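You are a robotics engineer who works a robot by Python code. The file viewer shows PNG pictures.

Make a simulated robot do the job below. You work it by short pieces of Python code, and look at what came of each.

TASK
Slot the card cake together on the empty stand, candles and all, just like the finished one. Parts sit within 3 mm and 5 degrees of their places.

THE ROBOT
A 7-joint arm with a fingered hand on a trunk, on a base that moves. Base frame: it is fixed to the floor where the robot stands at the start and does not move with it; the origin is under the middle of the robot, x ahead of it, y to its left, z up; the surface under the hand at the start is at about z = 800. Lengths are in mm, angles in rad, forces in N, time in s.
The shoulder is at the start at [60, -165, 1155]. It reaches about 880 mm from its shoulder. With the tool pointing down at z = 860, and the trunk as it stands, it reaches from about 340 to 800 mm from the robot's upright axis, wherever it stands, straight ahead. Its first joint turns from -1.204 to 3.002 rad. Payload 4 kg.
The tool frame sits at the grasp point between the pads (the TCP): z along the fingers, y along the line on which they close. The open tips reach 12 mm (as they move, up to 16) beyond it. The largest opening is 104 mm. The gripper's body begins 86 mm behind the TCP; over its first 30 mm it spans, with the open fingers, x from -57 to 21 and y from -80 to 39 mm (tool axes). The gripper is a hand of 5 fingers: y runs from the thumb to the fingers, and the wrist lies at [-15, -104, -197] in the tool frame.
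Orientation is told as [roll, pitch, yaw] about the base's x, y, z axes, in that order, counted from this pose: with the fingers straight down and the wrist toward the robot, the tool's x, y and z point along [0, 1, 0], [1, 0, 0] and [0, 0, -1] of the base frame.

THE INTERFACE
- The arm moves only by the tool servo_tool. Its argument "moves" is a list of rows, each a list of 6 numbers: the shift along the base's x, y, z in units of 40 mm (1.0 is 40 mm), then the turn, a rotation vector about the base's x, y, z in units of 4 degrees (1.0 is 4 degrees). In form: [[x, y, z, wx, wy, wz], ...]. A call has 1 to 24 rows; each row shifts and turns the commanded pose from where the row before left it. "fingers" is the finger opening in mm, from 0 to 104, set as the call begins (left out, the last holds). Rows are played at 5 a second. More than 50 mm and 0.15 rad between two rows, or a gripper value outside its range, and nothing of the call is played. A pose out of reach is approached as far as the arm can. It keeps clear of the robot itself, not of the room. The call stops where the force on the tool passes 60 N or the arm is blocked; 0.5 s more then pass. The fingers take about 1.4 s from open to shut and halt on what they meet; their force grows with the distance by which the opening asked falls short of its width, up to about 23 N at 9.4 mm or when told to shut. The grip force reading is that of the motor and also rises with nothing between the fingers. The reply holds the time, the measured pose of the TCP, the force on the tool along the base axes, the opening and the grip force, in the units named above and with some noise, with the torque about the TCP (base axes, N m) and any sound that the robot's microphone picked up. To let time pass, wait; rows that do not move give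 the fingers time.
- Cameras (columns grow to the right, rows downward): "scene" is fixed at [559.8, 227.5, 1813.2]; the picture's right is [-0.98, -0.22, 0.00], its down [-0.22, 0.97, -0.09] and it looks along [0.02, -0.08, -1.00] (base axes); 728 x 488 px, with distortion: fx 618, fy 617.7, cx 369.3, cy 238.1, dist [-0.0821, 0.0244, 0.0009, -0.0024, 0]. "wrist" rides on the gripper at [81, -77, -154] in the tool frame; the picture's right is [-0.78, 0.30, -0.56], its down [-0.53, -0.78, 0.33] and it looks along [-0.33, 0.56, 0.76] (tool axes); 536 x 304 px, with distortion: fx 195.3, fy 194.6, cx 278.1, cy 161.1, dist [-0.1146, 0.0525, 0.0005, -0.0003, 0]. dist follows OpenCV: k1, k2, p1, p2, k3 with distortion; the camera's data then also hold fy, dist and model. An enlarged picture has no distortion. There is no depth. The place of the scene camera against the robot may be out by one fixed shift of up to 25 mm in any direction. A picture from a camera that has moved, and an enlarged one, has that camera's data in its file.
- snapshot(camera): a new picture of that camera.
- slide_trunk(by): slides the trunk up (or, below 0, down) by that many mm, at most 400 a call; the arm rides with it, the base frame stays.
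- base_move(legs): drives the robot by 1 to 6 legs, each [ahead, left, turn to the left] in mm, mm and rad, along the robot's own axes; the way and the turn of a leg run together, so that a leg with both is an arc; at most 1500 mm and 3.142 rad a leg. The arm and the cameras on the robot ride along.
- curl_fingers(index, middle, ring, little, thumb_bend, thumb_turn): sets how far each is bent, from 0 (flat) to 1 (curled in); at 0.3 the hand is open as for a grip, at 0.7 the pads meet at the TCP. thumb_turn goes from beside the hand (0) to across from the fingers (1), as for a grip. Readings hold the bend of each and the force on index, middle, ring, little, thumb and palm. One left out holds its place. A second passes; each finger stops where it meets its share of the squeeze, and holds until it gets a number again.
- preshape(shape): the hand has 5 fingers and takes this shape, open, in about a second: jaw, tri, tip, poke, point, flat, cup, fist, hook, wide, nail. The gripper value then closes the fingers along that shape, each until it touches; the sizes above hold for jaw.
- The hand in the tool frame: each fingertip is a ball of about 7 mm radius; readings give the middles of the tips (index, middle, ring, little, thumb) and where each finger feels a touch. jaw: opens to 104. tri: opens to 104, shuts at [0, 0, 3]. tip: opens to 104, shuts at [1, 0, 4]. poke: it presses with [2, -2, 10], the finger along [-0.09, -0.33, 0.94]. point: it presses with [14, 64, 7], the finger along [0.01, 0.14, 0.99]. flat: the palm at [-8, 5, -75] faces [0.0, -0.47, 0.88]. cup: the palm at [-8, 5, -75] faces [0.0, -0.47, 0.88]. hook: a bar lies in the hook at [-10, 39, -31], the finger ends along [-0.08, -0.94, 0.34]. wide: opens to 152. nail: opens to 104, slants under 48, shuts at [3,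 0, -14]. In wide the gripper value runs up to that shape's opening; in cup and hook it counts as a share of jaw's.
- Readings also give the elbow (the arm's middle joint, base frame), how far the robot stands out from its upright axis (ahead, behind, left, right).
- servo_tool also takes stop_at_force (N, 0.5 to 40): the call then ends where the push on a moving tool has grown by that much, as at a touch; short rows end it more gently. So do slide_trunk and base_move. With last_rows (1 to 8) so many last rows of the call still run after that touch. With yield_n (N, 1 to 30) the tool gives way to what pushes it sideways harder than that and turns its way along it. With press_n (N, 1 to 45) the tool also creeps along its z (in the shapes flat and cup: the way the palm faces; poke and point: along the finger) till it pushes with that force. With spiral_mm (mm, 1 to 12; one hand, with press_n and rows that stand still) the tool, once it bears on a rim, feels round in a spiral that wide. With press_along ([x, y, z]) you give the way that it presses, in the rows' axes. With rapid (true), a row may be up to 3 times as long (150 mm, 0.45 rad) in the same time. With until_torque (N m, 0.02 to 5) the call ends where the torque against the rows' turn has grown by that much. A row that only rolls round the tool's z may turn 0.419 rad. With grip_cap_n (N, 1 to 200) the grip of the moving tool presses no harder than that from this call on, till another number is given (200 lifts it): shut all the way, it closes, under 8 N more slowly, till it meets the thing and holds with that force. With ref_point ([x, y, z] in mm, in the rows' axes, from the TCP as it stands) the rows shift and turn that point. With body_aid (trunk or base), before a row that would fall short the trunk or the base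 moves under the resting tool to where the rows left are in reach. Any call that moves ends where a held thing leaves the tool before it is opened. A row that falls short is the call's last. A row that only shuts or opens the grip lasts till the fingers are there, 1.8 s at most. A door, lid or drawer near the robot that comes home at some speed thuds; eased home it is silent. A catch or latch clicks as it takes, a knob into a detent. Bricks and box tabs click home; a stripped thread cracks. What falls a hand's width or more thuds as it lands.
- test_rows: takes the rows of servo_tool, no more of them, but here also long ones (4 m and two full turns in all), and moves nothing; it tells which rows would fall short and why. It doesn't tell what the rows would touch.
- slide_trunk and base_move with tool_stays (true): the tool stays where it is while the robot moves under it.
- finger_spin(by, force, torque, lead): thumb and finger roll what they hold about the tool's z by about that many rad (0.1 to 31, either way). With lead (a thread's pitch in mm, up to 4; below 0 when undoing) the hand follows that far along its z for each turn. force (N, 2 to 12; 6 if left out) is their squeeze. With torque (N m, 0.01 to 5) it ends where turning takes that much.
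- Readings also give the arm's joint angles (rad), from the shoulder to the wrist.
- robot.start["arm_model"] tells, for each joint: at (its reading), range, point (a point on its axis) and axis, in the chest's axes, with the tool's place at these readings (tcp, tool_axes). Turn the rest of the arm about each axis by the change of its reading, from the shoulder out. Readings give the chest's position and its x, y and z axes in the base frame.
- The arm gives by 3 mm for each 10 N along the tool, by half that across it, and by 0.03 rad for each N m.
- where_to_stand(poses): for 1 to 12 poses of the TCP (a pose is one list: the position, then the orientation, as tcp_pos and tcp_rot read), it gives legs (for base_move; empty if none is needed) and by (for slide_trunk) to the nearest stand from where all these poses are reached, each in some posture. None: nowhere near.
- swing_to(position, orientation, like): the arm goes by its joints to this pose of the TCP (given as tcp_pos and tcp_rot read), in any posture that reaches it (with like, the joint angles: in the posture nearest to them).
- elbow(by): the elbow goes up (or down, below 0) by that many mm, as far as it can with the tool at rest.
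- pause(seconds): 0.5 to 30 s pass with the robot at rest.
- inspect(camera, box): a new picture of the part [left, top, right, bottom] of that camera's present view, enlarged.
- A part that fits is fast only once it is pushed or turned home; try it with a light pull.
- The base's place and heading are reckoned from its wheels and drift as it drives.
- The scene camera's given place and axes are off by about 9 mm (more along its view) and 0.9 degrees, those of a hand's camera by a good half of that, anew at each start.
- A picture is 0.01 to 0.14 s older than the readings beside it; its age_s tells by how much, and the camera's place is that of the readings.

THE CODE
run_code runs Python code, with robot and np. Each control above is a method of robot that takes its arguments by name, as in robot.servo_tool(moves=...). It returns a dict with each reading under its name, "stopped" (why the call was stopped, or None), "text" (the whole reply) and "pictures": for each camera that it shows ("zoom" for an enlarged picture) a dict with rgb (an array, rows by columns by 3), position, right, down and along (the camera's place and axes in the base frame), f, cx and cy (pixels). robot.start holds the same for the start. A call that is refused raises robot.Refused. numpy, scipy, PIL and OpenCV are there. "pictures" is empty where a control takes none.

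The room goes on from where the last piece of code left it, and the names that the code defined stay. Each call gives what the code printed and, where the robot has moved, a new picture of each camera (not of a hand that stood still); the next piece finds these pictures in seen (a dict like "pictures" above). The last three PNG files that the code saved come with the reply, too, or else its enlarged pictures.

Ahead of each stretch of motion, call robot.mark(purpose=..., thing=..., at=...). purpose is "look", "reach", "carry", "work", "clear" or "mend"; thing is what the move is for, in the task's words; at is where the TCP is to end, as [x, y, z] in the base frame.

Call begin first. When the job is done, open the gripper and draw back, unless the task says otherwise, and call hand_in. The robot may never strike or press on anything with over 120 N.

Request:
begin()

```text
The code runs in /workdir/runs/start0.
clock: 0.0
tcp_pos: [497.1, 35.2, 1120.6]
tcp_rot: [0.002, 0.004, -0.001]
contact_force: [0.1, 0.1, 0.3]
ft_torque: [-0.03, -0.01, 0.0]
width: 103.5
grip_force: 0.1
shape: jaw
bend: [0.3, 0.3, 0.3, 0.3, 0.3, 0.97]
finger forces: [0.0, 0.0, 0.0, 0.0, 0.0, 0.0]
fingertips: [[5.3, 57.5, 2.6], [-10.8, 59.3, 4.2], [-27.9, 59.0, -0.1], [-42.5, 57.3, -19.8], [0.0, -59.0, 2.0]]
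joint angles: [1.838, 0.428, -1.353, 1.915, -1.881, 1.733, -1.717]
elbow: [362.1, -288.5, 1244.1]
trunk travel left (down, up): [-650.0, 260.0]
robot x, y, heading: [1.4, 3.5, -0.0]
stands out: [573.0, 240.0, 240.0, 356.0]
chest position: [4.1, -3.1, 1156.1]
chest axes: [[1.0, 0.0, -0.0027], [0.0, 1.0, 0.0015], [0.0027, -0.0015, 1.0]]
at 0 s; pictures: scene, wrist
```

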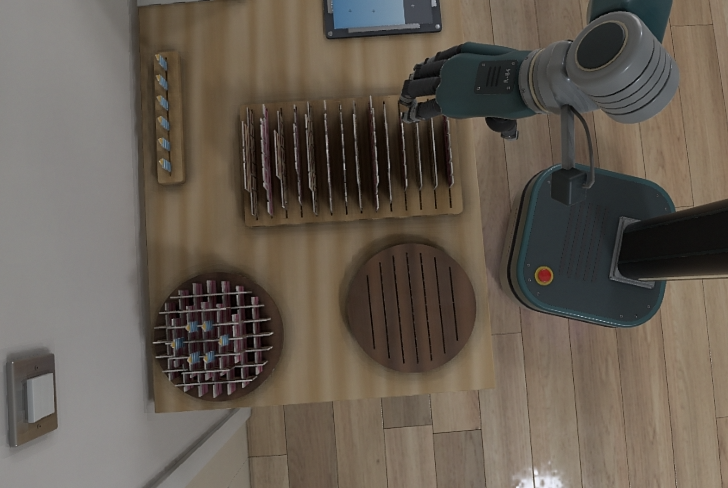

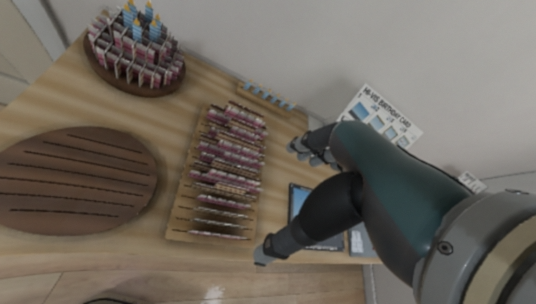

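```python
import numpy as np, cv2
from PIL import Image
print(robot.start.keys())
for c,p in robot.start['pictures'].items():
    print(c,{k:v for k,v in p.items() if k!='rgb'})
print(robot.start['arm_model'])
Z={}
Z['cake']=robot.inspect(camera='scene',box=[140,260,300,410])
Z['rack']=robot.inspect(camera='scene',box=[230,85,475,235])
Z['stand']=robot.inspect(camera='scene',box=[335,230,490,385])
for k in Z:
    p=Z[k]['pictures']['zoom']; print(k,p['rgb'].shape,{a:b for a,b in p.items() if a!='rgb'})
```

```text
dict_keys(['stopped', 'text', 'clock', 'tcp_pos', 'tcp_rot', 'contact_force', 'ft_torque', 'width', 'grip_force', 'shape', 'bend', 'finger forces', 'fingertips', 'joint angles', 'elbow', 'trunk travel left (down, up)', 'robot x, y, heading', 'stands out', 'chest position', 'chest axes', 'pictures', 'arm_model'])
scene {'position': array([ 559.8,  227.5, 1813.2]), 'right': array([-0.9753, -0.2207,  0.    ]), 'down': array([-0.2199,  0.9717, -0.0868]), 'along': array([ 0.0192, -0.0846, -0.9962]), 'f': 618.0, 'cx': 369.3, 'cy': 238.1, 'fy': 617.7, 'dist': array([-0.0821,  0.0244,  0.0009, -0.0024,  0.    ]), 'model': 'radial', 'age_s': 0.077}
wrist {'position': array([ 420.5,  115.7, 1274.6]), 'right': array([ 0.2967, -0.7764,  0.5561]), 'down': array([-0.7768, -0.5348, -0.3323]), 'along': array([ 0.5554, -0.3334, -0.7618]), 'f': 195.3, 'cx': 278.1, 'cy': 161.1, 'fy': 194.6, 'dist': array([-0.1146,  0.0525,  0.0005, -0.0003,  0.    ]), 'model': 'radial', 'age_s': 0.025}
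{'at': [1.83783, 0.42795, -1.35315, 1.91515, -1.88077, 1.73311, -1.71793], 'range': [[-1.15192, 2.96706], [-0.40143, 2.56563], [-2.56563, 2.56563], [0.03491, 2.51327], [-2.86234, 2.86234], [-2.00713, 2.00713], [-3.00197, 3.00197]], 'point': [[56.9, -93.2, 0.2], [56.9, -163.2, 0.3], [146.3, -205.5, 25.1], [361.7, -286.4, 89.3], [382.2, -188.2, 117.9], [386.0, 24.3, 164.5], [419.3, 24.2, 120.8]], 'axis': [[0.0, -1.0, 0.0015], [0.2665, -0.0015, -0.9638], [0.8769, -0.4147, 0.2431], [-0.3467, -0.1951, 0.9175], [0.0175, 0.9766, 0.2142], [-0.7874, 0.1455, -0.599], [0.6052, -0.0016, -0.7961]], 'slides': [False, False, False, False, False, False, False], 'tcp': [491.3, 38.9, -32.3], 'tool_axes': [[0.0, 1.0, -0.002], [1.0, 0.0, 0.0043], [0.0043, -0.002, -1.0]]}
cake (485, 728, 3) {'position': array([ 559.8,  227.5, 1813.2]), 'right': array([-0.9753, -0.2207,  0.    ]), 'down': array([-0.2199,  0.9717, -0.0868]), 'along': array([ 0.0192, -0.0846, -0.9962]), 'f': 1966.3, 'cx': 843.9, 'cy': -69.8, 'age_s': 0.077}
rack (485, 728, 3) {'position': array([ 559.8,  227.5, 1813.2]), 'right': array([-0.9753, -0.2207,  0.    ]), 'down': array([-0.2199,  0.9717, -0.0868]), 'along': array([ 0.0192, -0.0846, -0.9962]), 'f': 1821.0, 'cx': 413.4, 'cy': 474.9, 'age_s': 0.077}
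stand (485, 728, 3) {'position': array([ 559.8,  227.5, 1813.2]), 'right': array([-0.9753, -0.2207,  0.    ]), 'down': array([-0.2199,  0.9717, -0.0868]), 'along': array([ 0.0192, -0.0846, -0.9962]), 'f': 1919.5, 'cx': 228.1, 'cy': 25.2, 'age_s': 0.077}
at 0 s; pictures: 002_zoom.png, 003_zoom.png, 004_zoom.png
```

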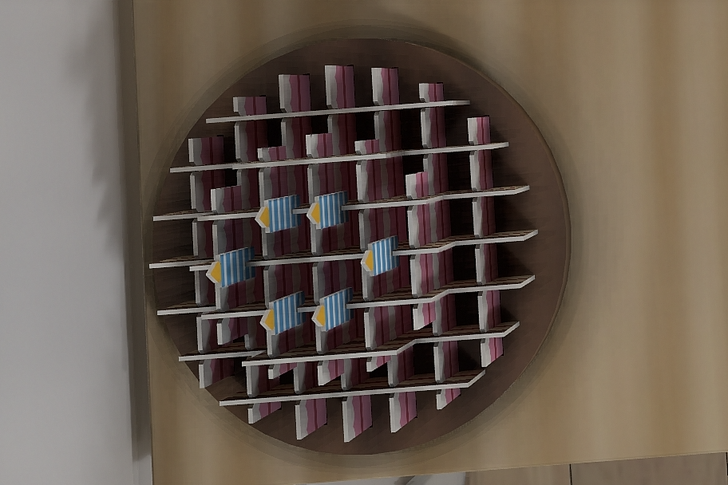

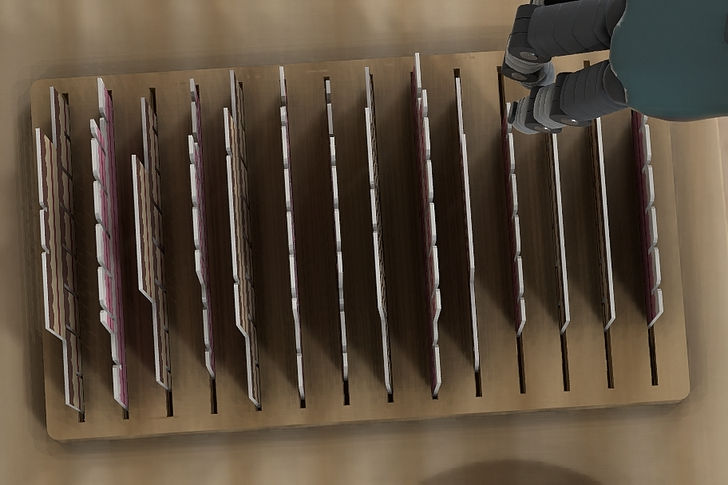

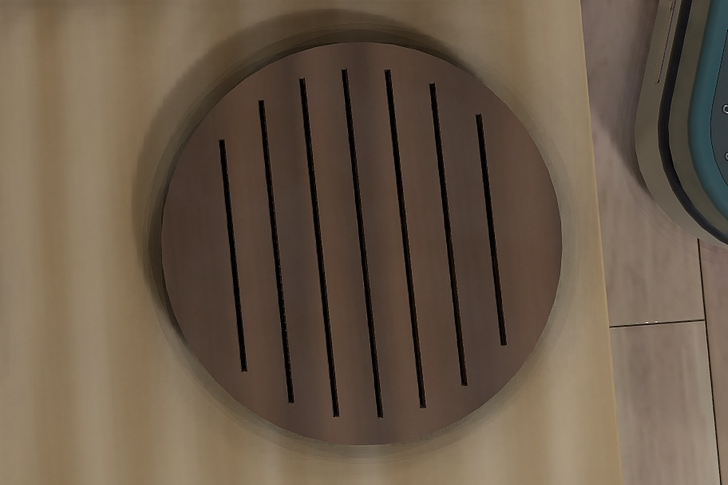

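```python
Z['wcake']=robot.inspect(camera='wrist',box=[70,0,200,100])
Z['wrack']=robot.inspect(camera='wrist',box=[150,90,290,250])
Z['cand']=robot.inspect(camera='scene',box=[130,45,210,190])
```

```text
at 0 s; pictures: 005_zoom.png, 006_zoom.png, 007_zoom.png
```

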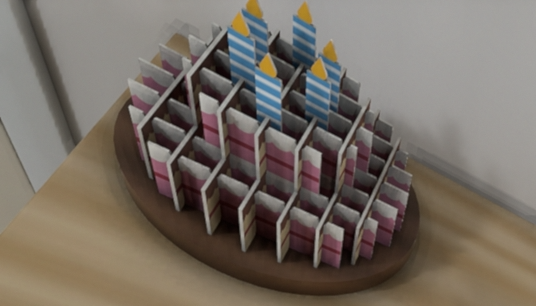

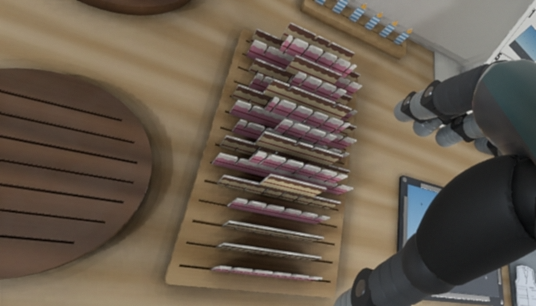

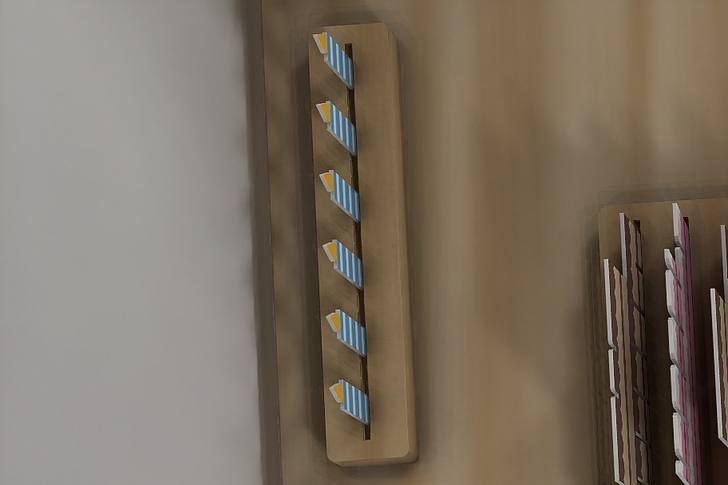

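```python
import os
def cam_R(p): return np.array([p['right'],p['down'],p['along']],float)
def orth(R):
    u,s,vt=np.linalg.svd(R); return u@vt
def mosaic(camera,box,scale=6.0):
    W,H=(728,488) if camera=='scene' else (536,304)
    tw,th=W/scale,H/scale
    l,t,r,b=box
    nx=int(np.ceil((r-l-tw)/(tw*0.85)))+1; ny=int(np.ceil((b-t-th)/(th*0.85)))+1
    xs=np.linspace(l,max(l,r-tw),max(nx,1)); ys=np.linspace(t,max(t,b-th),max(ny,1))
    tiles=[]
    for y in ys:
        for x in xs:
            p=robot.inspect(camera=camera,box=[float(x),float(y),float(x+tw),float(y+th)])['pictures']['zoom']
            tiles.append(p)
    F=(618 if camera=='scene' else 195.3)*scale
    ext=[]
    for p in tiles:
        h,w=p['rgb'].shape[:2]
        ext.append([(0-p['cx'])/p['f'],(0-p['cy'])/p['f'],(w-1-p['cx'])/p['f'],(h-1-p['cy'])/p['f']])
    ext=np.array(ext); x0,y0=ext[:,:2].min(0); x1,y1=ext[:,2:].max(0)
    Wm,Hm=int((x1-x0)*F)+1,int((y1-y0)*F)+1
    cx,cy=-x0*F,-y0*F
    acc=np.zeros((Hm,Wm,3),np.float32); ws=np.zeros((Hm,Wm),np.float32)
    for p in tiles:
        h,w=p['rgb'].shape[:2]; s=F/p['f']
        M=np.array([[s,0,cx-s*p['cx']],[0,s,cy-s*p['cy']]])
        wy=np.minimum(np.arange(h)+1,h-np.arange(h)); wx=np.minimum(np.arange(w)+1,w-np.arange(w))
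        wt=np.minimum(wy[:,None],wx[None,:]).astype(np.float32)
        im=cv2.warpAffine(p['rgb'].astype(np.float32),M,(Wm,Hm),flags=cv2.INTER_CUBIC,borderMode=cv2.BORDER_REPLICATE)
        wv=cv2.warpAffine(wt,M,(Wm,Hm))
        acc+=im*wv[...,None]; ws+=wv
    out=np.clip(acc/np.maximum(ws,1e-6)[...,None],0,255).astype(np.uint8)
    p=tiles[0]
    return dict(rgb=out,f=F,cx=cx,cy=cy,position=np.array(p['position']),right=p['right'],down=p['down'],along=p['along'])
def save(im,name,gamma=1.0,scale=1):
    im=(255*(im/255.)**gamma).astype(np.uint8)
    if scale!=1: im=cv2.resize(im,None,fx=scale,fy=scale,interpolation=cv2.INTER_CUBIC)
    Image.fromarray(im).save(name)
def proj(p,X):
    X=np.asarray(X,float); d=(X-p['position'])@cam_R(p).T
    return np.stack([p['cx']+p['f']*d[...,0]/d[...,2],p['cy']+p['f']*d[...,1]/d[...,2]],-1)
def ray(p,uv):
    uv=np.asarray(uv,float)
    d=np.stack([(uv[...,0]-p['cx'])/p['f'],(uv[...,1]-p['cy'])/p['f'],np.ones(uv.shape[:-1])],-1)@cam_R(p)
    return d/np.linalg.norm(d,axis=-1,keepdims=True)
def bp(p,uv,z):
    d=ray(p,uv); t=(z-p['position'][2])/d[...,2]
    return p['position']+d*t[...,None]
M0={}
M0['cake']=mosaic('scene',[140,260,300,412])
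M0['rack']=mosaic('scene',[230,85,475,235])
M0['stand']=mosaic('scene',[335,230,490,385])
M0['cand']=mosaic('scene',[110,40,232,195])
for k in M0: print(k,M0[k]['rgb'].shape,M0[k]['cx'],M0[k]['cy'])
save(M0['cake']['rgb'],'m_cake.png',0.7,1.5)
save(M0['rack']['rgb'],'m_rack.png',0.7)
```

```text
cake (927, 986, 3) 1398.4864774438186 -131.52537730422637
rack (908, 1491, 3) 846.5189305284027 927.076575708346
stand (937, 944, 3) 209.6280917034156 48.74565199640728
cand (954, 768, 3) 1590.686165247645 1214.7782649280116
at 0 s; pictures: m_cake.png, m_rack.png
```

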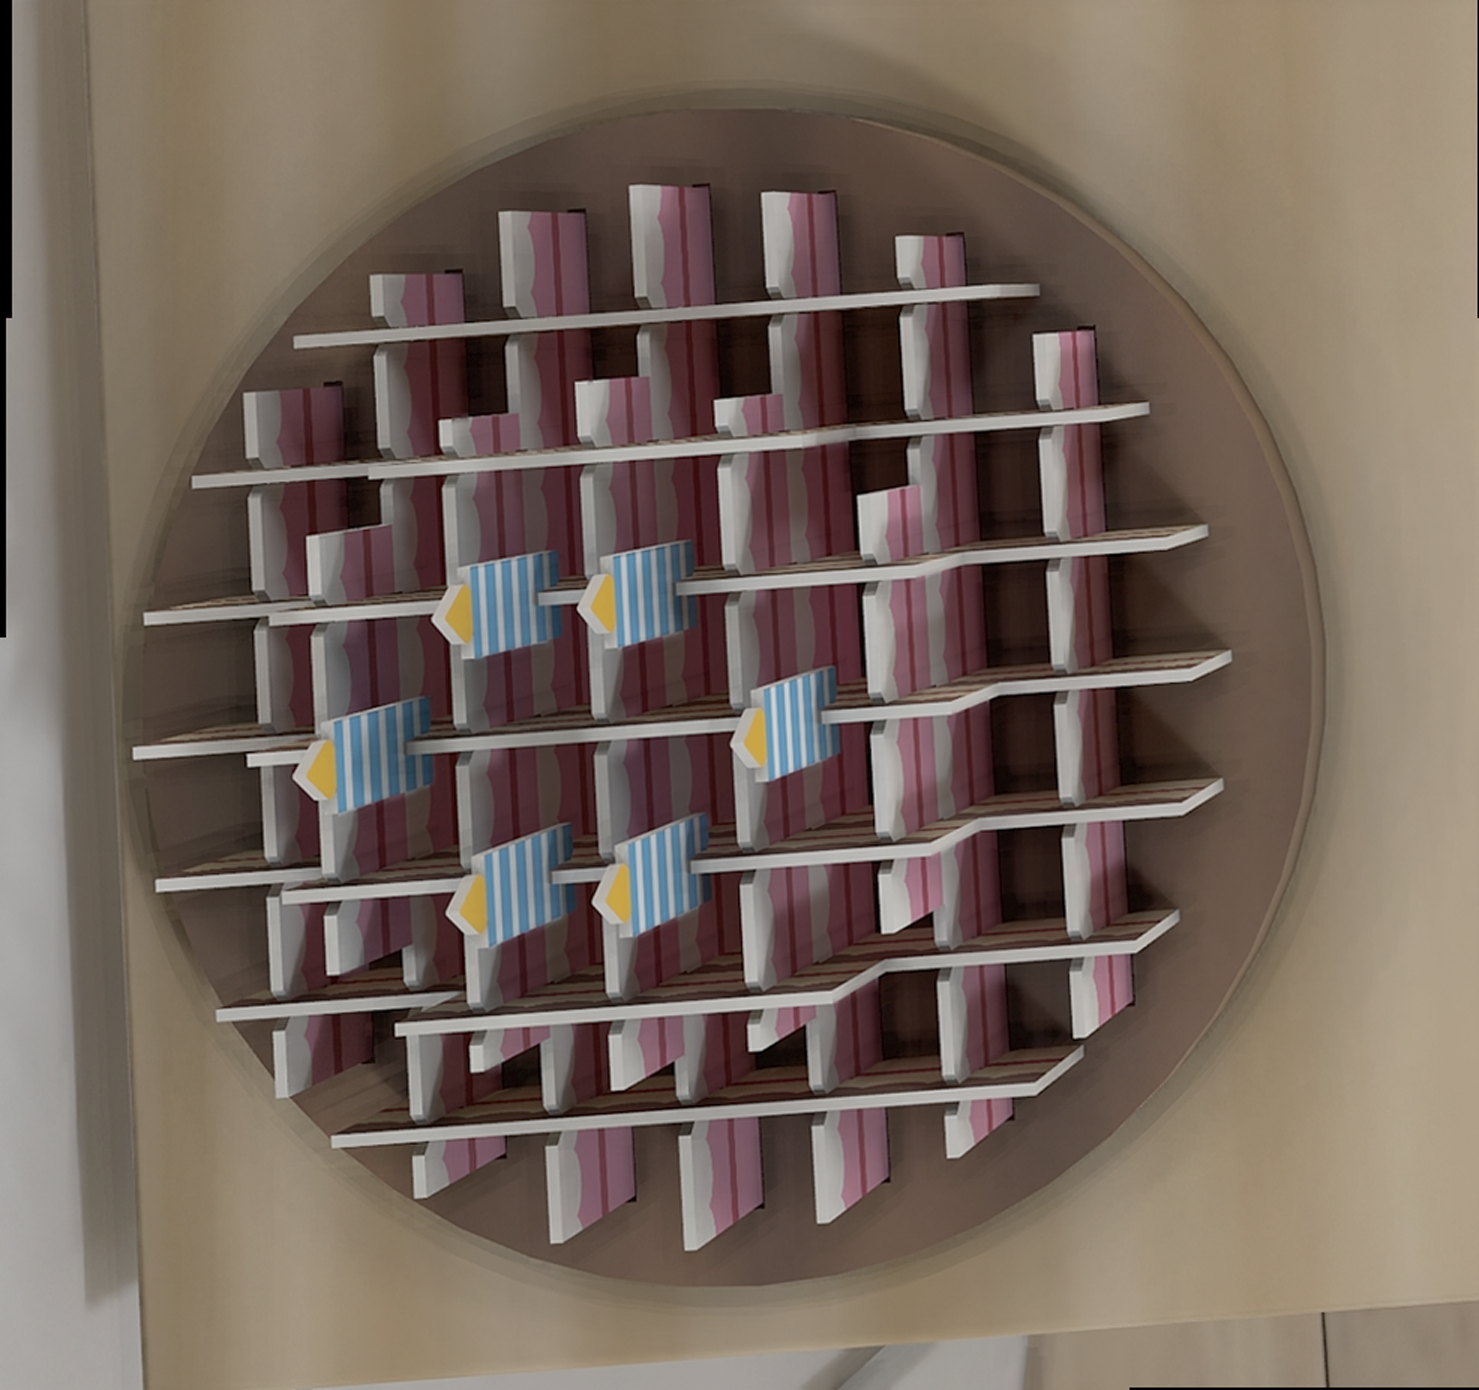

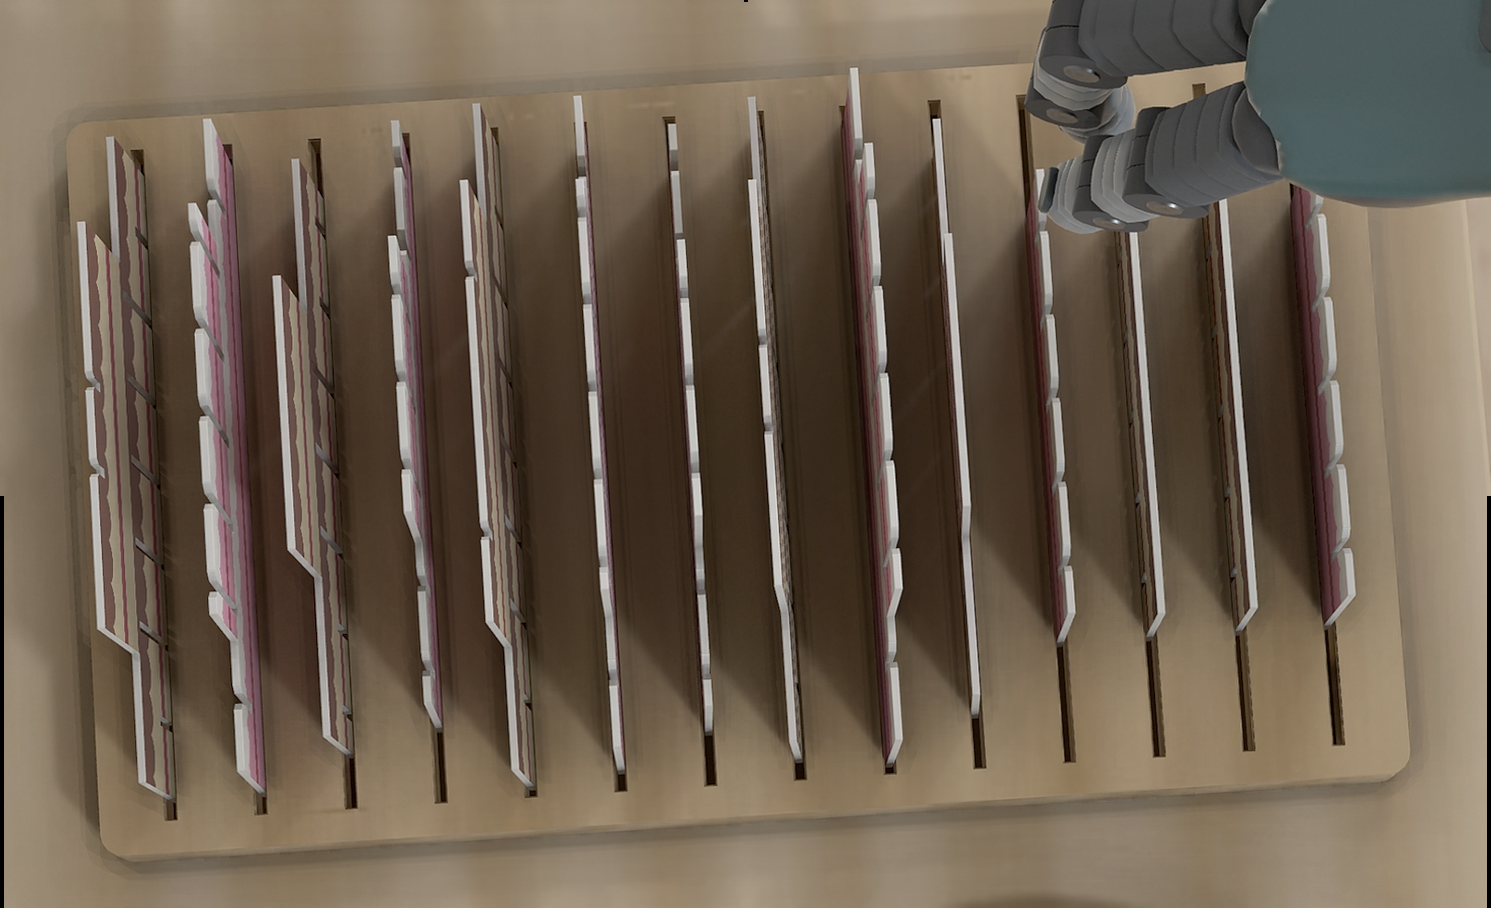

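```python
W0={}
W0['cake']=mosaic('wrist',[70,0,200,100])
W0['rack']=mosaic('wrist',[150,70,310,250])
W0['stand']=mosaic('wrist',[0,115,170,245])
save(W0['cake']['rgb'],'w_cake.png',0.7,1.3)
save(W0['rack']['rgb'],'w_rack.png',0.7,1.2)
save(M0['cand']['rgb'],'m_cand.png',0.7,1.5)
for k in W0: print(k,W0[k]['rgb'].shape,W0[k]['cx'],W0[k]['cy'])
```

```text
cake (656, 849, 3) 1327.9449012079783 1035.296656990355
rack (1146, 1020, 3) 818.0324936791835 581.4559602959079
stand (842, 1068, 3) 1737.454930236914 302.8669306930694
at 0 s; pictures: w_cake.png, w_rack.png, m_cand.png
```

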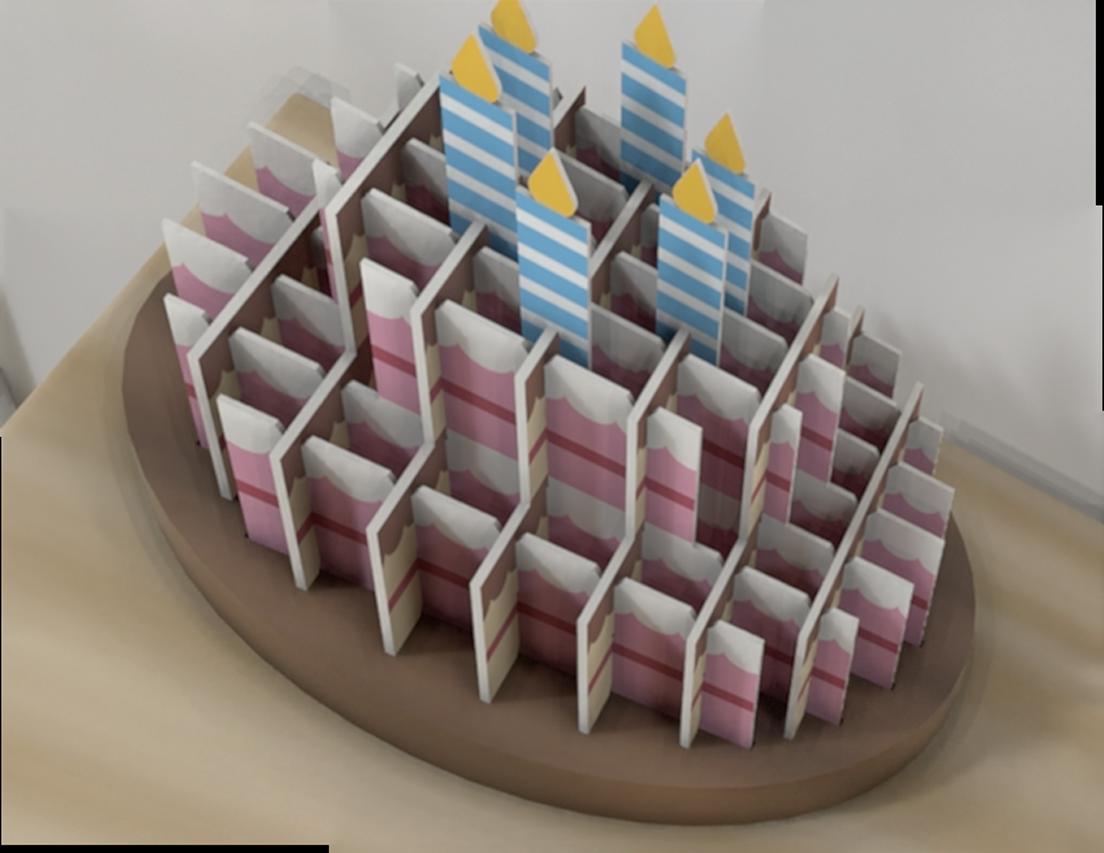

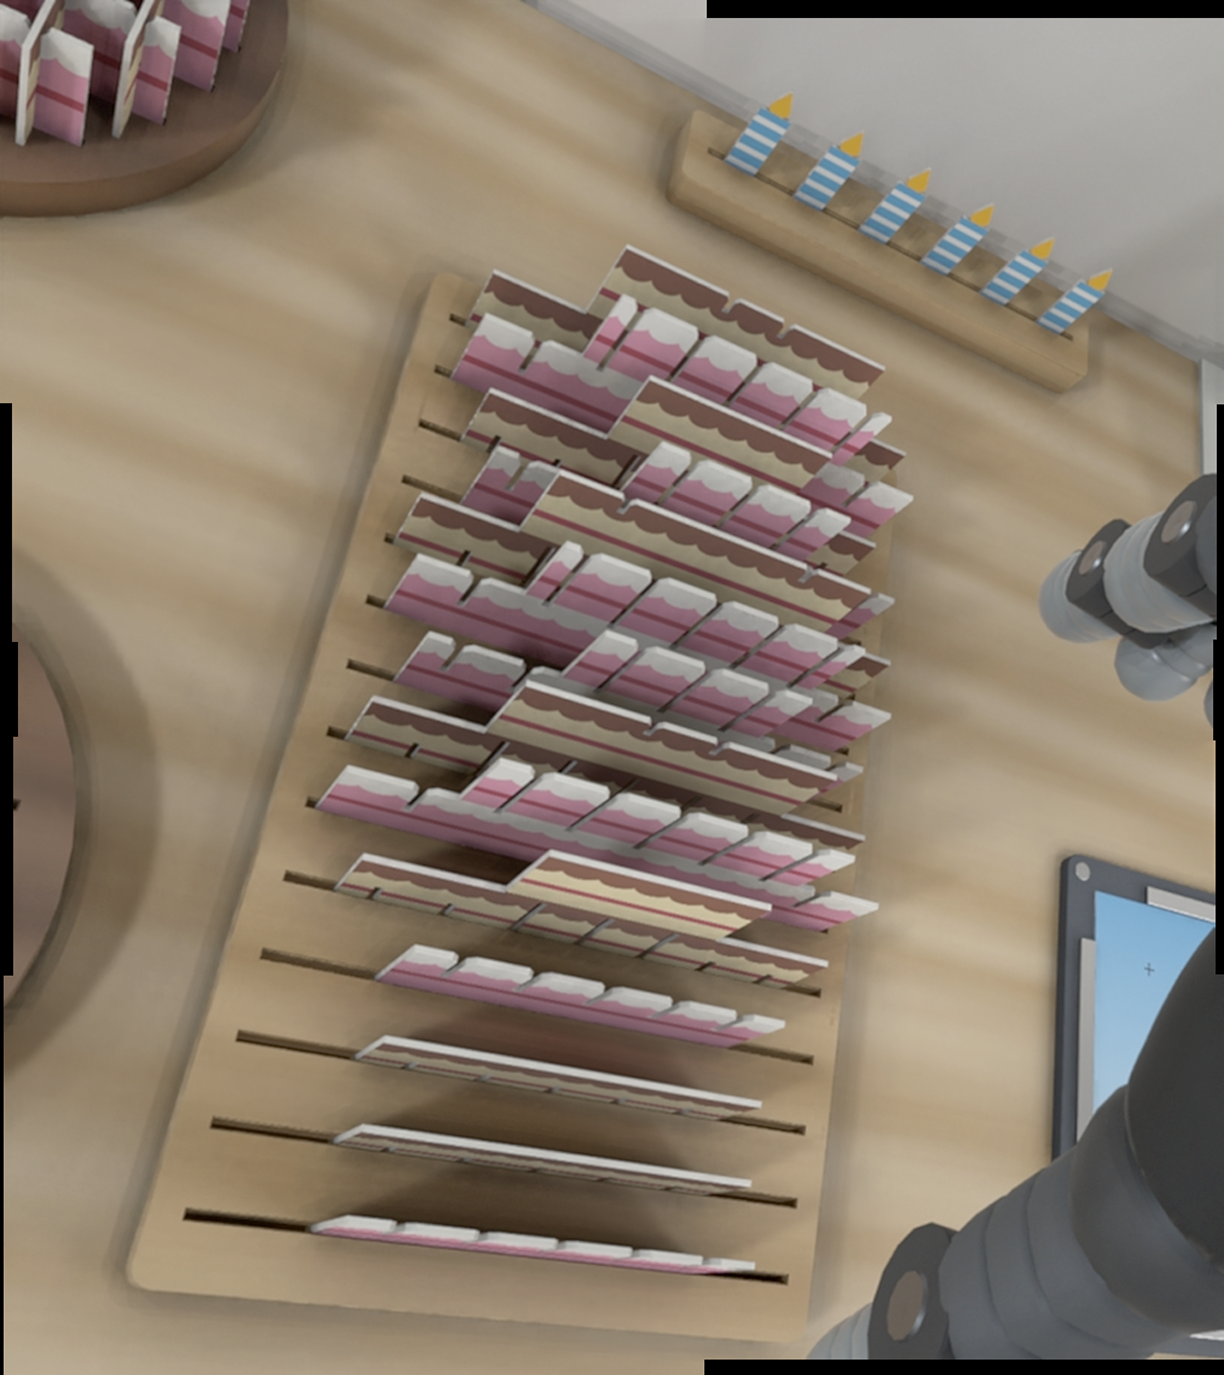

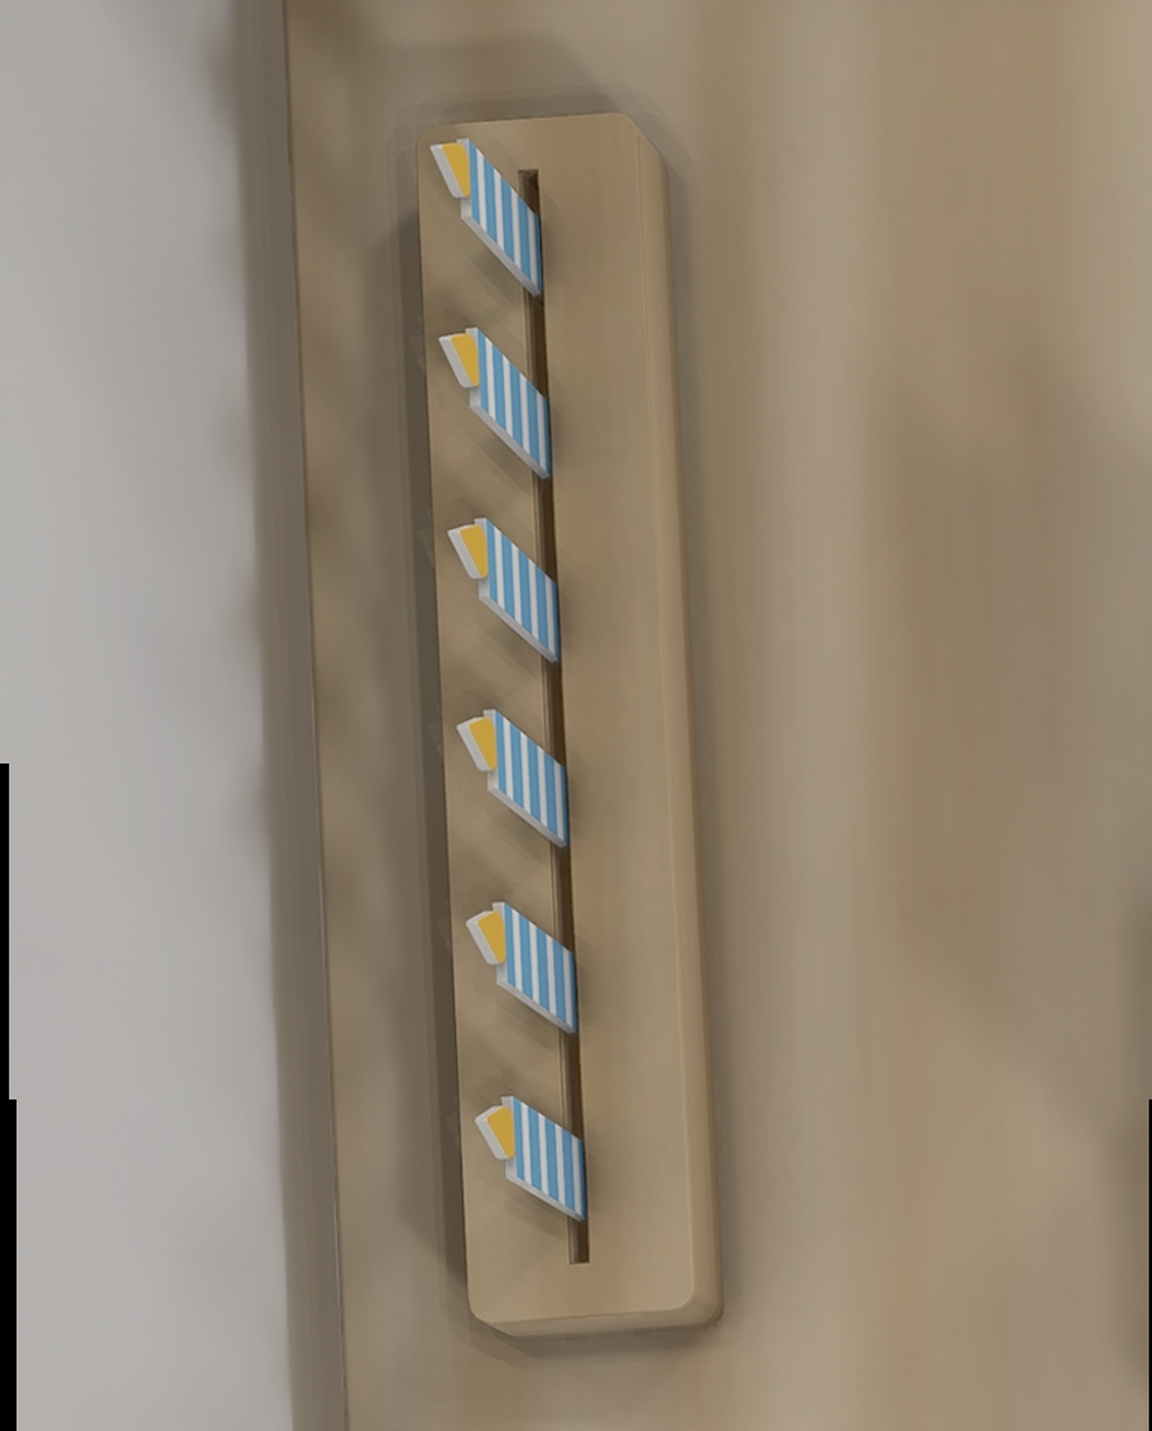

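```python
save(M0['stand']['rgb'],'m_stand.png',0.7,1.5)
save(W0['stand']['rgb'],'w_stand.png',0.7,1.3)
S=robot.start['pictures']['scene']
pp=dict(S)
def bp_raw(p,uv,z):
    K=np.array([[p['f'],0,p['cx']],[0,p['fy'],p['cy']],[0,0,1]])
    n=cv2.undistortPoints(np.array(uv,float).reshape(-1,1,2),K,np.array(p['dist'])).reshape(-1,2)
    d=np.c_[n,np.ones(len(n))]@cam_R(p)
    return p['position']+d*((z-p['position'][2])/d[:,2])[:,None]
print(bp_raw(S,[[411,307],[218,335],[352,160],[170,120],[155,412],[494,388],[460,0],[138,5],[380,20]],815).round(1))
```

```text
[[ 489.   236.4  815. ]
 [ 781.6  348.9  815. ]
 [ 635.1   23.4  815. ]
 [ 946.1   23.1  815. ]
 [ 852.   491.5  815. ]
 [ 330.9  333.6  815. ]
 [ 517.8 -289.2  815. ]
 [1053.5 -161.5  815. ]
 [ 642.9 -222.9  815. ]]
at 0 s; pictures: m_stand.png, w_stand.png
```

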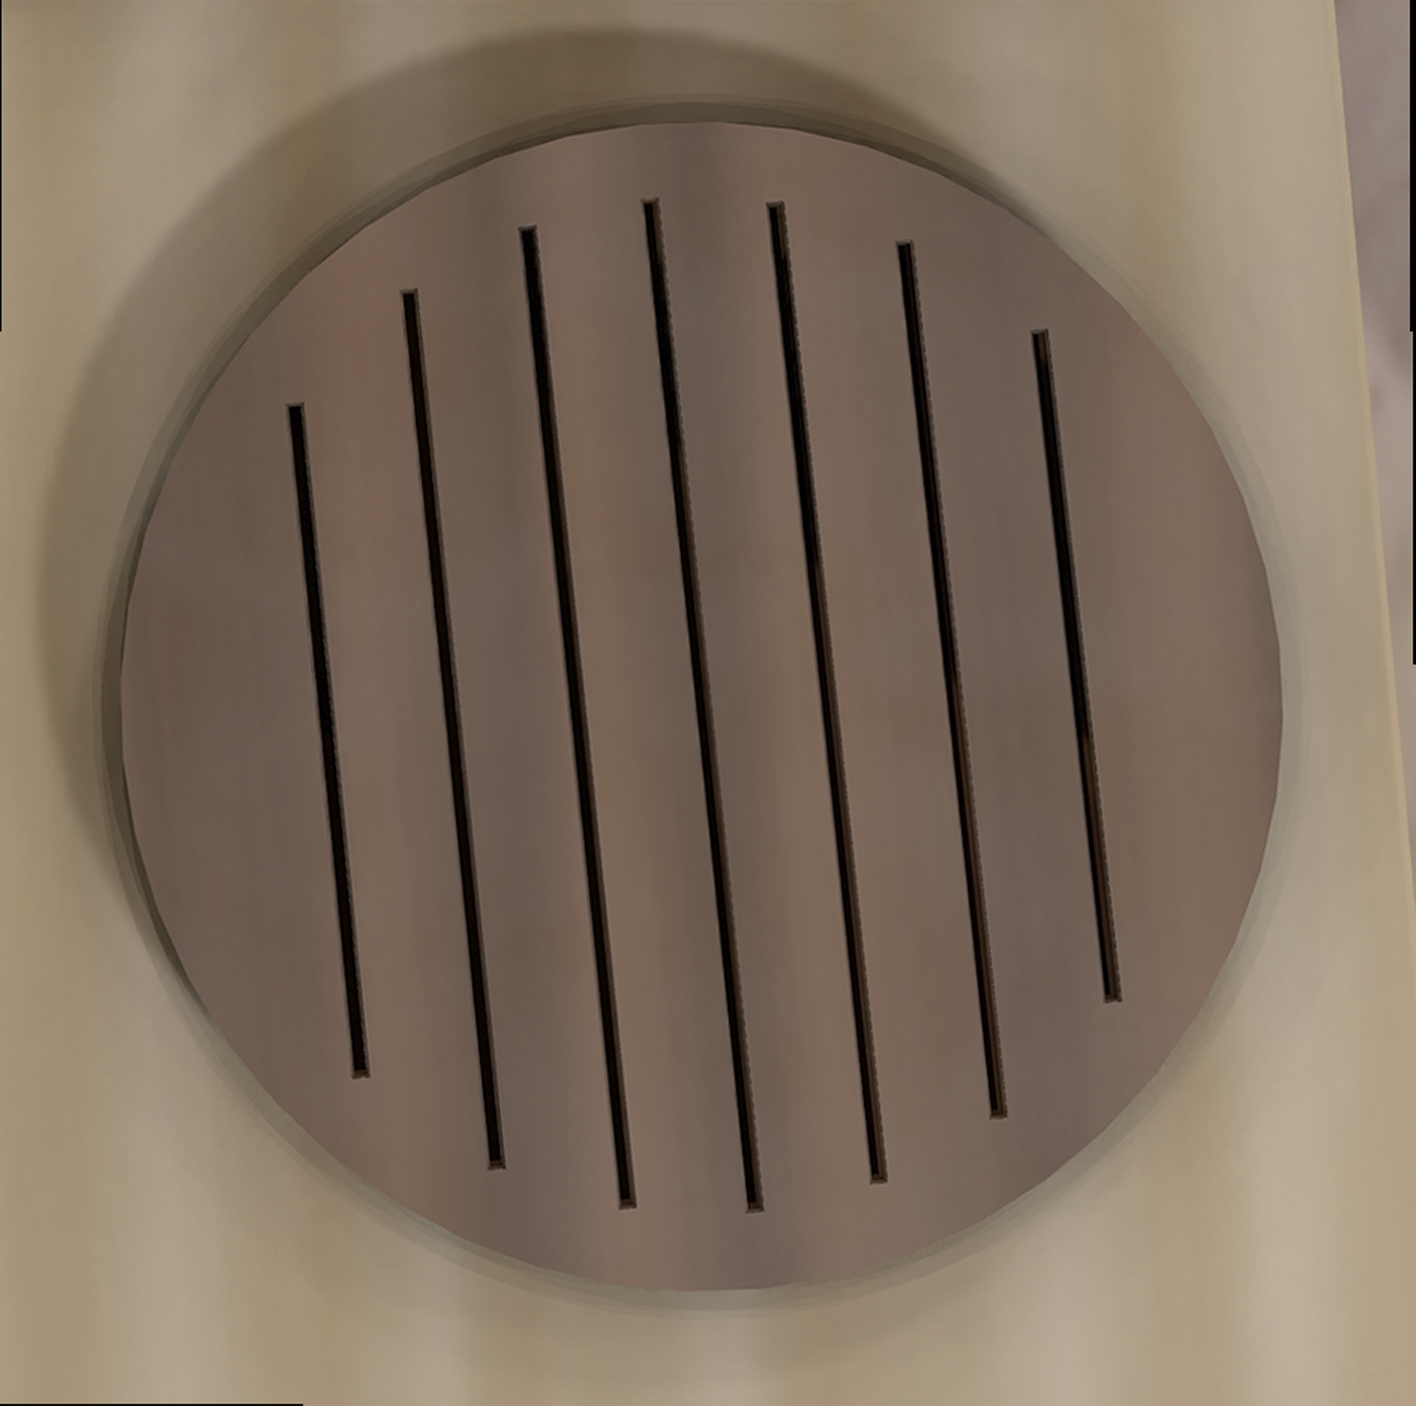

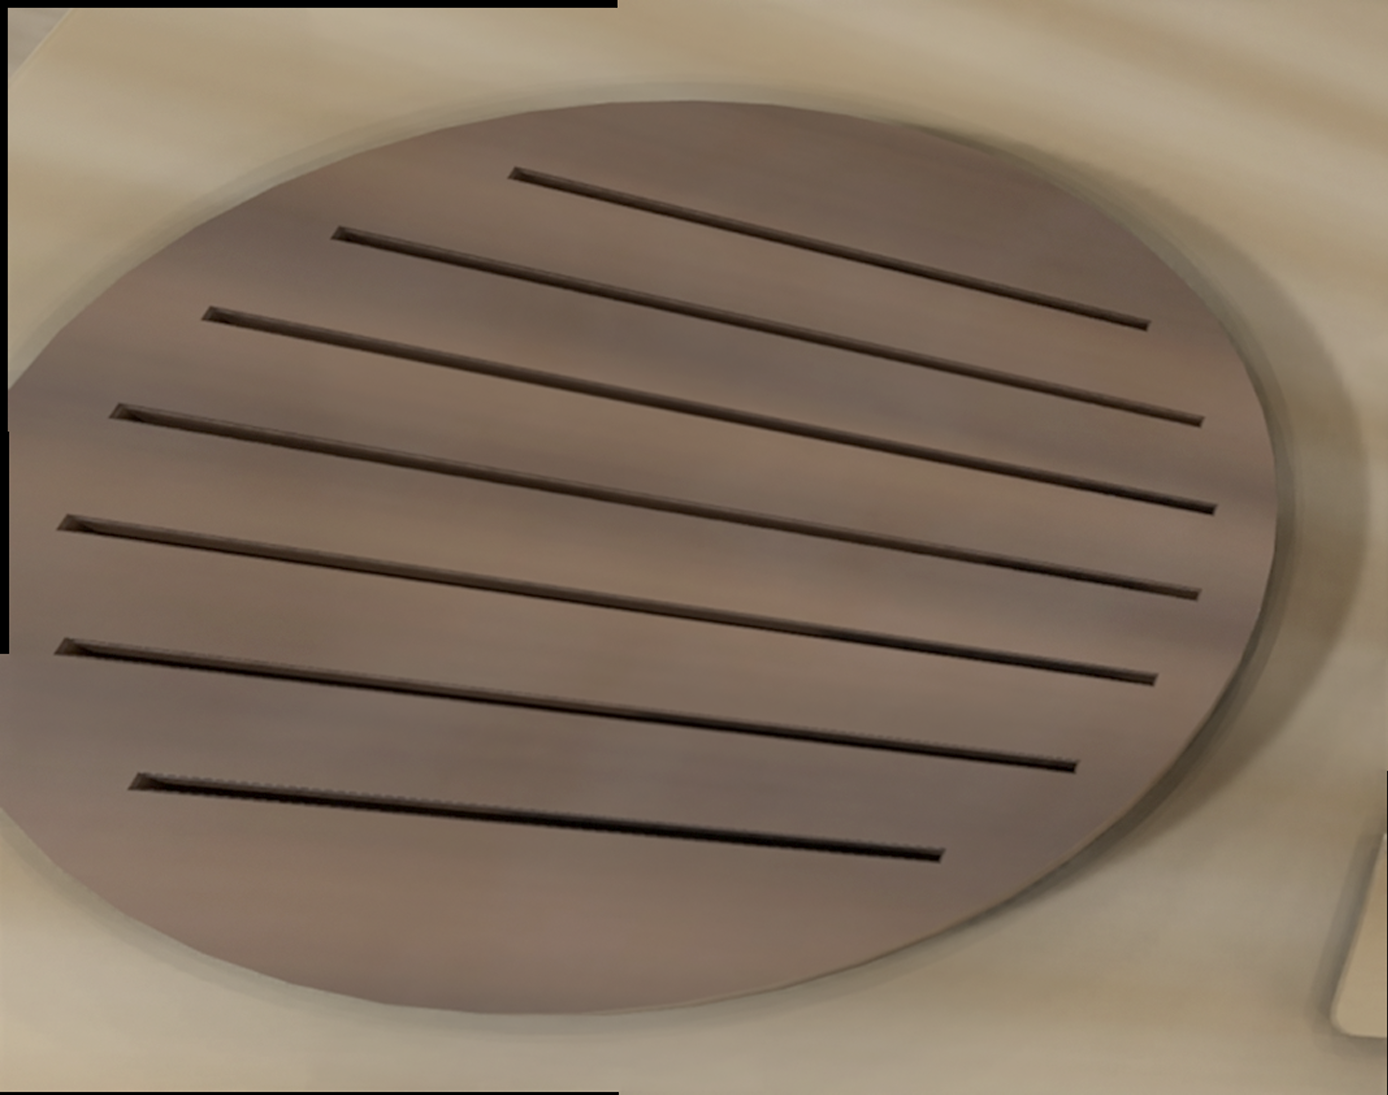

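```python
from scipy.optimize import least_squares
from scipy.spatial.transform import Rotation as Rot
def un(pts,s): return (np.array(pts,float)+0.5)/s-0.5
def nrm(p,uv): uv=np.array(uv,float); return np.stack([(uv[...,0]-p['cx'])/p['f'],(uv[...,1]-p['cy'])/p['f']],-1)
# stand: slots ordered near(0) -> far(6)
s_m=un([(294,403),(408,290),(527,227),(650,199),(775,202),(904,241),(1039,330)][::-1],1.5)
s_p=un([(361,1077),(497,1168),(628,1208),(755,1212),(879,1183),(999,1117),(1113,1001)][::-1],1.5)
w_p=un([(513,173),(336,233),(207,313),(115,410),(63,522),(61,646),(135,781)][::-1],1.3)
w_m=un([(1149,326),(1202,422),(1216,510),(1199,595),(1156,680),(1077,767),(943,856)][::-1],1.3)
r_p=np.array([(171,820),(261,814),(351,808),(441,802),(531,796),(621,791),(711,785),(800,779),(890,773),(980,768),(1070,762),(1160,756),(1249,750),(1339,745)][::-1],float)
r_m={13:(137,150),12:(226,145),11:(314,139),10:(403,134),9:(492,128),7:(669,117),6:(758,111),5:(846,106),4:(934,100),3:(1022,95),1:(1199,84)}
wr_p=un([(451,317),(435,369),(419,423),(402,479),(385,538),(367,599),(347,663),(328,731),(306,801),(284,876),(261,953),(237,1036),(211,1122),(184,1214)][::-1],1.2)
wr_m={0:(788,1279),1:(797,1203),2:(805,1130),3:(813,1060),4:(820,993),7:(841,807)}
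def frame(x,y,z,a):
    c,s=np.cos(a),np.sin(a); return np.array([x,y,z]),np.array([[c,-s,0],[s,c,0],[0,0,1]])
def model(q):
    o,R=frame(*q[0:4]); P=q[4]; hl=q[5:9]
    Lh=hl[[3,2,1,0,1,2,3]]
    sp=np.array([o+R@[(i-3)*P,Lh[i],0] for i in range(7)]); sm=np.array([o+R@[(i-3)*P,-Lh[i],0] for i in range(7)])
    o,R=frame(*q[9:13]); P=q[13]; L=q[14]
    rp=np.array([o+R@[(i-6.5)*P,L,0] for i in range(14)]); rm=np.array([o+R@[(i-6.5)*P,-L,0] for i in range(14)])
    cp,cm=q[15:18],q[18:21].copy()
    return sp,sm,rp,rm
def pn(pos,R,X): d=(X-pos)@R.T; return d[...,:2]/d[...,2:]
Rs0=orth(cam_R(S)); Wc=robot.start['pictures']['wrist']; Rw0=orth(cam_R(Wc))
def res(q):
    sp,sm,rp,rm=model(q)
    ps=S['position']+q[15:18]; Rs=Rs0@Rot.from_rotvec(q[18:21]).as_matrix().T
    pw=Wc['position']+q[21:24]; Rw=Rw0@Rot.from_rotvec(q[24:27]).as_matrix().T
    r=[(pn(ps,Rs,sp)-nrm(M0['stand'],s_p))*3708,(pn(ps,Rs,sm)-nrm(M0['stand'],s_m))*3708,(pn(ps,Rs,rp)-nrm(M0['rack'],r_p))*3708,
       (pn(ps,Rs,rm[list(r_m)])-nrm(M0['rack'],list(r_m.values())))*3708,
       (pn(pw,Rw,sp)-nrm(W0['stand'],w_p))*1172,(pn(pw,Rw,sm)-nrm(W0['stand'],w_m))*1172,(pn(pw,Rw,rp)-nrm(W0['rack'],wr_p))*1172,
       (pn(pw,Rw,rm[list(wr_m)])-nrm(W0['rack'],un(list(wr_m.values()),1.2)))*1172]
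    r=[x.ravel() for x in r]
    r+=[q[15:18]/15,q[18:21]/0.012,q[21:24]/3,q[24:27]/0.006]
    return np.concatenate(r)
q0=np.array([489,236,815,0.3,22,90,88,80,60,635,23,815,0.28,24,90]+[0]*12,float)
sol=least_squares(res,q0); q=sol.x
np.set_printoptions(suppress=True,precision=3,linewidth=160)
print(q[:9],q[9:15],q[15:21],q[21:],sep='\n'); print(np.sqrt(np.mean(sol.fun[:-12]**2)))
print(np.sqrt(np.diag(np.linalg.inv(sol.jac.T@sol.jac))))
print(sol.fun.round(1))
```

```text
[488.905 251.818 817.386   0.32   22.262  89.711  86.903  77.718  59.539]
[639.015  36.459 815.236   0.287  24.267  92.163]
[ 7.377  9.451 -4.18   0.005  0.006 -0.001]
[-0.295 -0.378  0.167 -0.002 -0.005  0.   ]
0.31180561136411644
[ 3.604  4.774 13.255  0.005  0.602  2.427  2.35   2.102  1.611  6.545  4.064 13.337  0.005  0.656  2.495  5.487  5.292 14.194  0.004  0.003  0.005  2.948
  2.947  2.994  0.002  0.002  0.005]
[ 0.   0.2 -0.   0.3  0.  -0.2  0.  -0.3 -0.2  0.1 -0.3  0.1 -0.3 -0.   0.4 -0.   0.4 -0.1  0.1 -0.  -0.2 -0.3  0.2 -0.4  0.2 -0.1  0.1  0.6 -0.5 -0.5 -0.
  0.3 -0.6  0.1 -0.3 -0.2  0.1 -0.4  0.3  0.4  0.6  0.1 -0.2 -0.1 -0.1 -0.3  0.   0.5  0.1  0.3  0.1  0.1  0.1 -0.1  0.1 -0.3 -0.1  0.3 -0.3 -0.3  0.4  0.2
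  0.1 -0.4 -0.3  0.1 -0.2 -0.  -0.6  0.5 -0.2 -0.1  0.3  0.4  0.6 -0.1  0.3 -0.2 -0.2  0.1  0.3 -0.1  0.  -0.1  0.1  0.5 -0.2  0.5  0.3 -0.1 -0.5 -0.2 -0.4
 -0.7  0.3 -0.4  0.   0.1  0.4  0.1 -0.5 -0.1  0.2 -0.1 -0.2  0.2  0.1 -0.1  0.2  0.3 -0.  -0.3  0.3  0.4  0.4 -0.5  0.4  0.2 -0.4 -0.4  0.4  0.2 -0.4 -0.1
 -0.2 -0.4  0.1 -0.2 -0.1 -0.4 -0.2 -0.3 -0.7  0.  -0.2  0.2 -0.4 -0.  -0.1  0.1 -0.1  0.2  0.5  0.3  0.7  1.2  0.5  0.6 -0.3  0.4  0.5 -0.1 -0.1 -0.1  0.1
 -0.3 -0.8  0. ]
at 0 s; pictures: none, as the robot has not moved
```

```python
def res2(q): return np.r_[res(q),(q[4]-22)*100]
sol=least_squares(res2,q); q=sol.x; q1=q.copy()
print(q[:9],q[9:15],q[15:21],q[21:],sep='\n')
def fixcam(p,dp,dr,R0):
    o=dict(p); R=R0@Rot.from_rotvec(dr).as_matrix().T
    o['position']=np.array(p['position'])+dp; o['right'],o['down'],o['along']=R
    return o
MS={k:fixcam(M0[k],q[15:18],q[18:21],Rs0) for k in M0}
MW={k:fixcam(W0[k],q[21:24],q[24:27],Rw0) for k in W0}
def tri(obs):
    A=np.zeros((3,3)); b=np.zeros(3)
    for p,uv in obs:
        d=ray(p,uv); Pm=np.eye(3)-np.outer(d,d); A+=Pm; b+=Pm@p['position']
    X=np.linalg.solve(A,b)
    return X,[np.linalg.norm(proj(p,X)-uv).round(1) for p,uv in obs]
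pairs={'B0 low near top':((1192,674),(478,586)),'B0 near bottom':((1231,656),(485,700)),'B0 up near top':((952,707),(520,379)),
'B+22 low near top':((1185,808),(372,532)),'B+22 up':((927,848),(417,310)),'B-22 low':((1168,542),(584,623)),'B-22 up':((915,571),(633,406)),
'P-66 y- top':((1039,334),(763,640)),'P-66 y+ top':((1079,1038),(219,396)),'P-44 up y-':((864,495),(701,424)),'P-44 up y+':((889,933),(362,258)),
'cand near':((735,744),(553,150)),'cand far':((297,775),(656,4)),'cand -y near':((581,606),(697,159)),'cand -y far':((436,616),(728,112)),'cand +y near':((597,901),(471,33))}
for k,(a,b) in pairs.items():
    X,e=tri([(MS['cake'],un(a,1.5)),(MW['cake'],un(b,1.3))]); print(k,X.round(1),e)
```

```text
[488.171 250.266 823.009   0.32   22.     88.656  85.88   76.804  58.839]
[636.515  37.44  820.888   0.287  23.982  91.079]
[  5.771   8.117 -10.22    0.005   0.006  -0.001]
[-0.231 -0.325  0.409 -0.002 -0.005  0.   ]
B0 low near top [693.3 335.8 868.3] [np.float64(1.4), np.float64(1.4)]
B0 near bottom [693.4 336.3 823.5] [np.float64(0.3), np.float64(0.3)]
B0 up near top [723.7 345.1 908.6] [np.float64(0.3), np.float64(0.3)]
B+22 low near top [689.2 357.7 868.4] [np.float64(0.6), np.float64(0.6)]
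B+22 up [722.3 367.5 908.9] [np.float64(0.1), np.float64(0.1)]
B-22 low [702.2 315.6 868.5] [np.float64(0.9), np.float64(0.9)]
B-22 up [733.6 325.  913.8] [np.float64(0.7), np.float64(0.6)]
P-66 y- top [731.  286.8 869.2] [np.float64(0.3), np.float64(0.2)]
P-66 y+ top [697.5 398.2 868.4] [np.float64(0.2), np.float64(0.2)]
P-44 up y- [744.8 315.4 910.8] [np.float64(0.5), np.float64(0.4)]
P-44 up y+ [724.9 381.7 909.3] [np.float64(0.3), np.float64(0.3)]
cand near [746.2 352.  954.4] [np.float64(0.4), np.float64(0.4)]
cand far [809.5 371.4 953.5] [np.float64(1.2), np.float64(1.1)]
cand -y near [773.6 337.3 954.7] [np.float64(1.0), np.float64(1.0)]
cand -y far [794.7 343.7 954. ] [np.float64(1.4), np.float64(1.2)]
cand +y near [760.8 379.7 953.7] [np.float64(1.5), np.float64(1.5)]
at 0 s; pictures: none, as the robot has not moved
```

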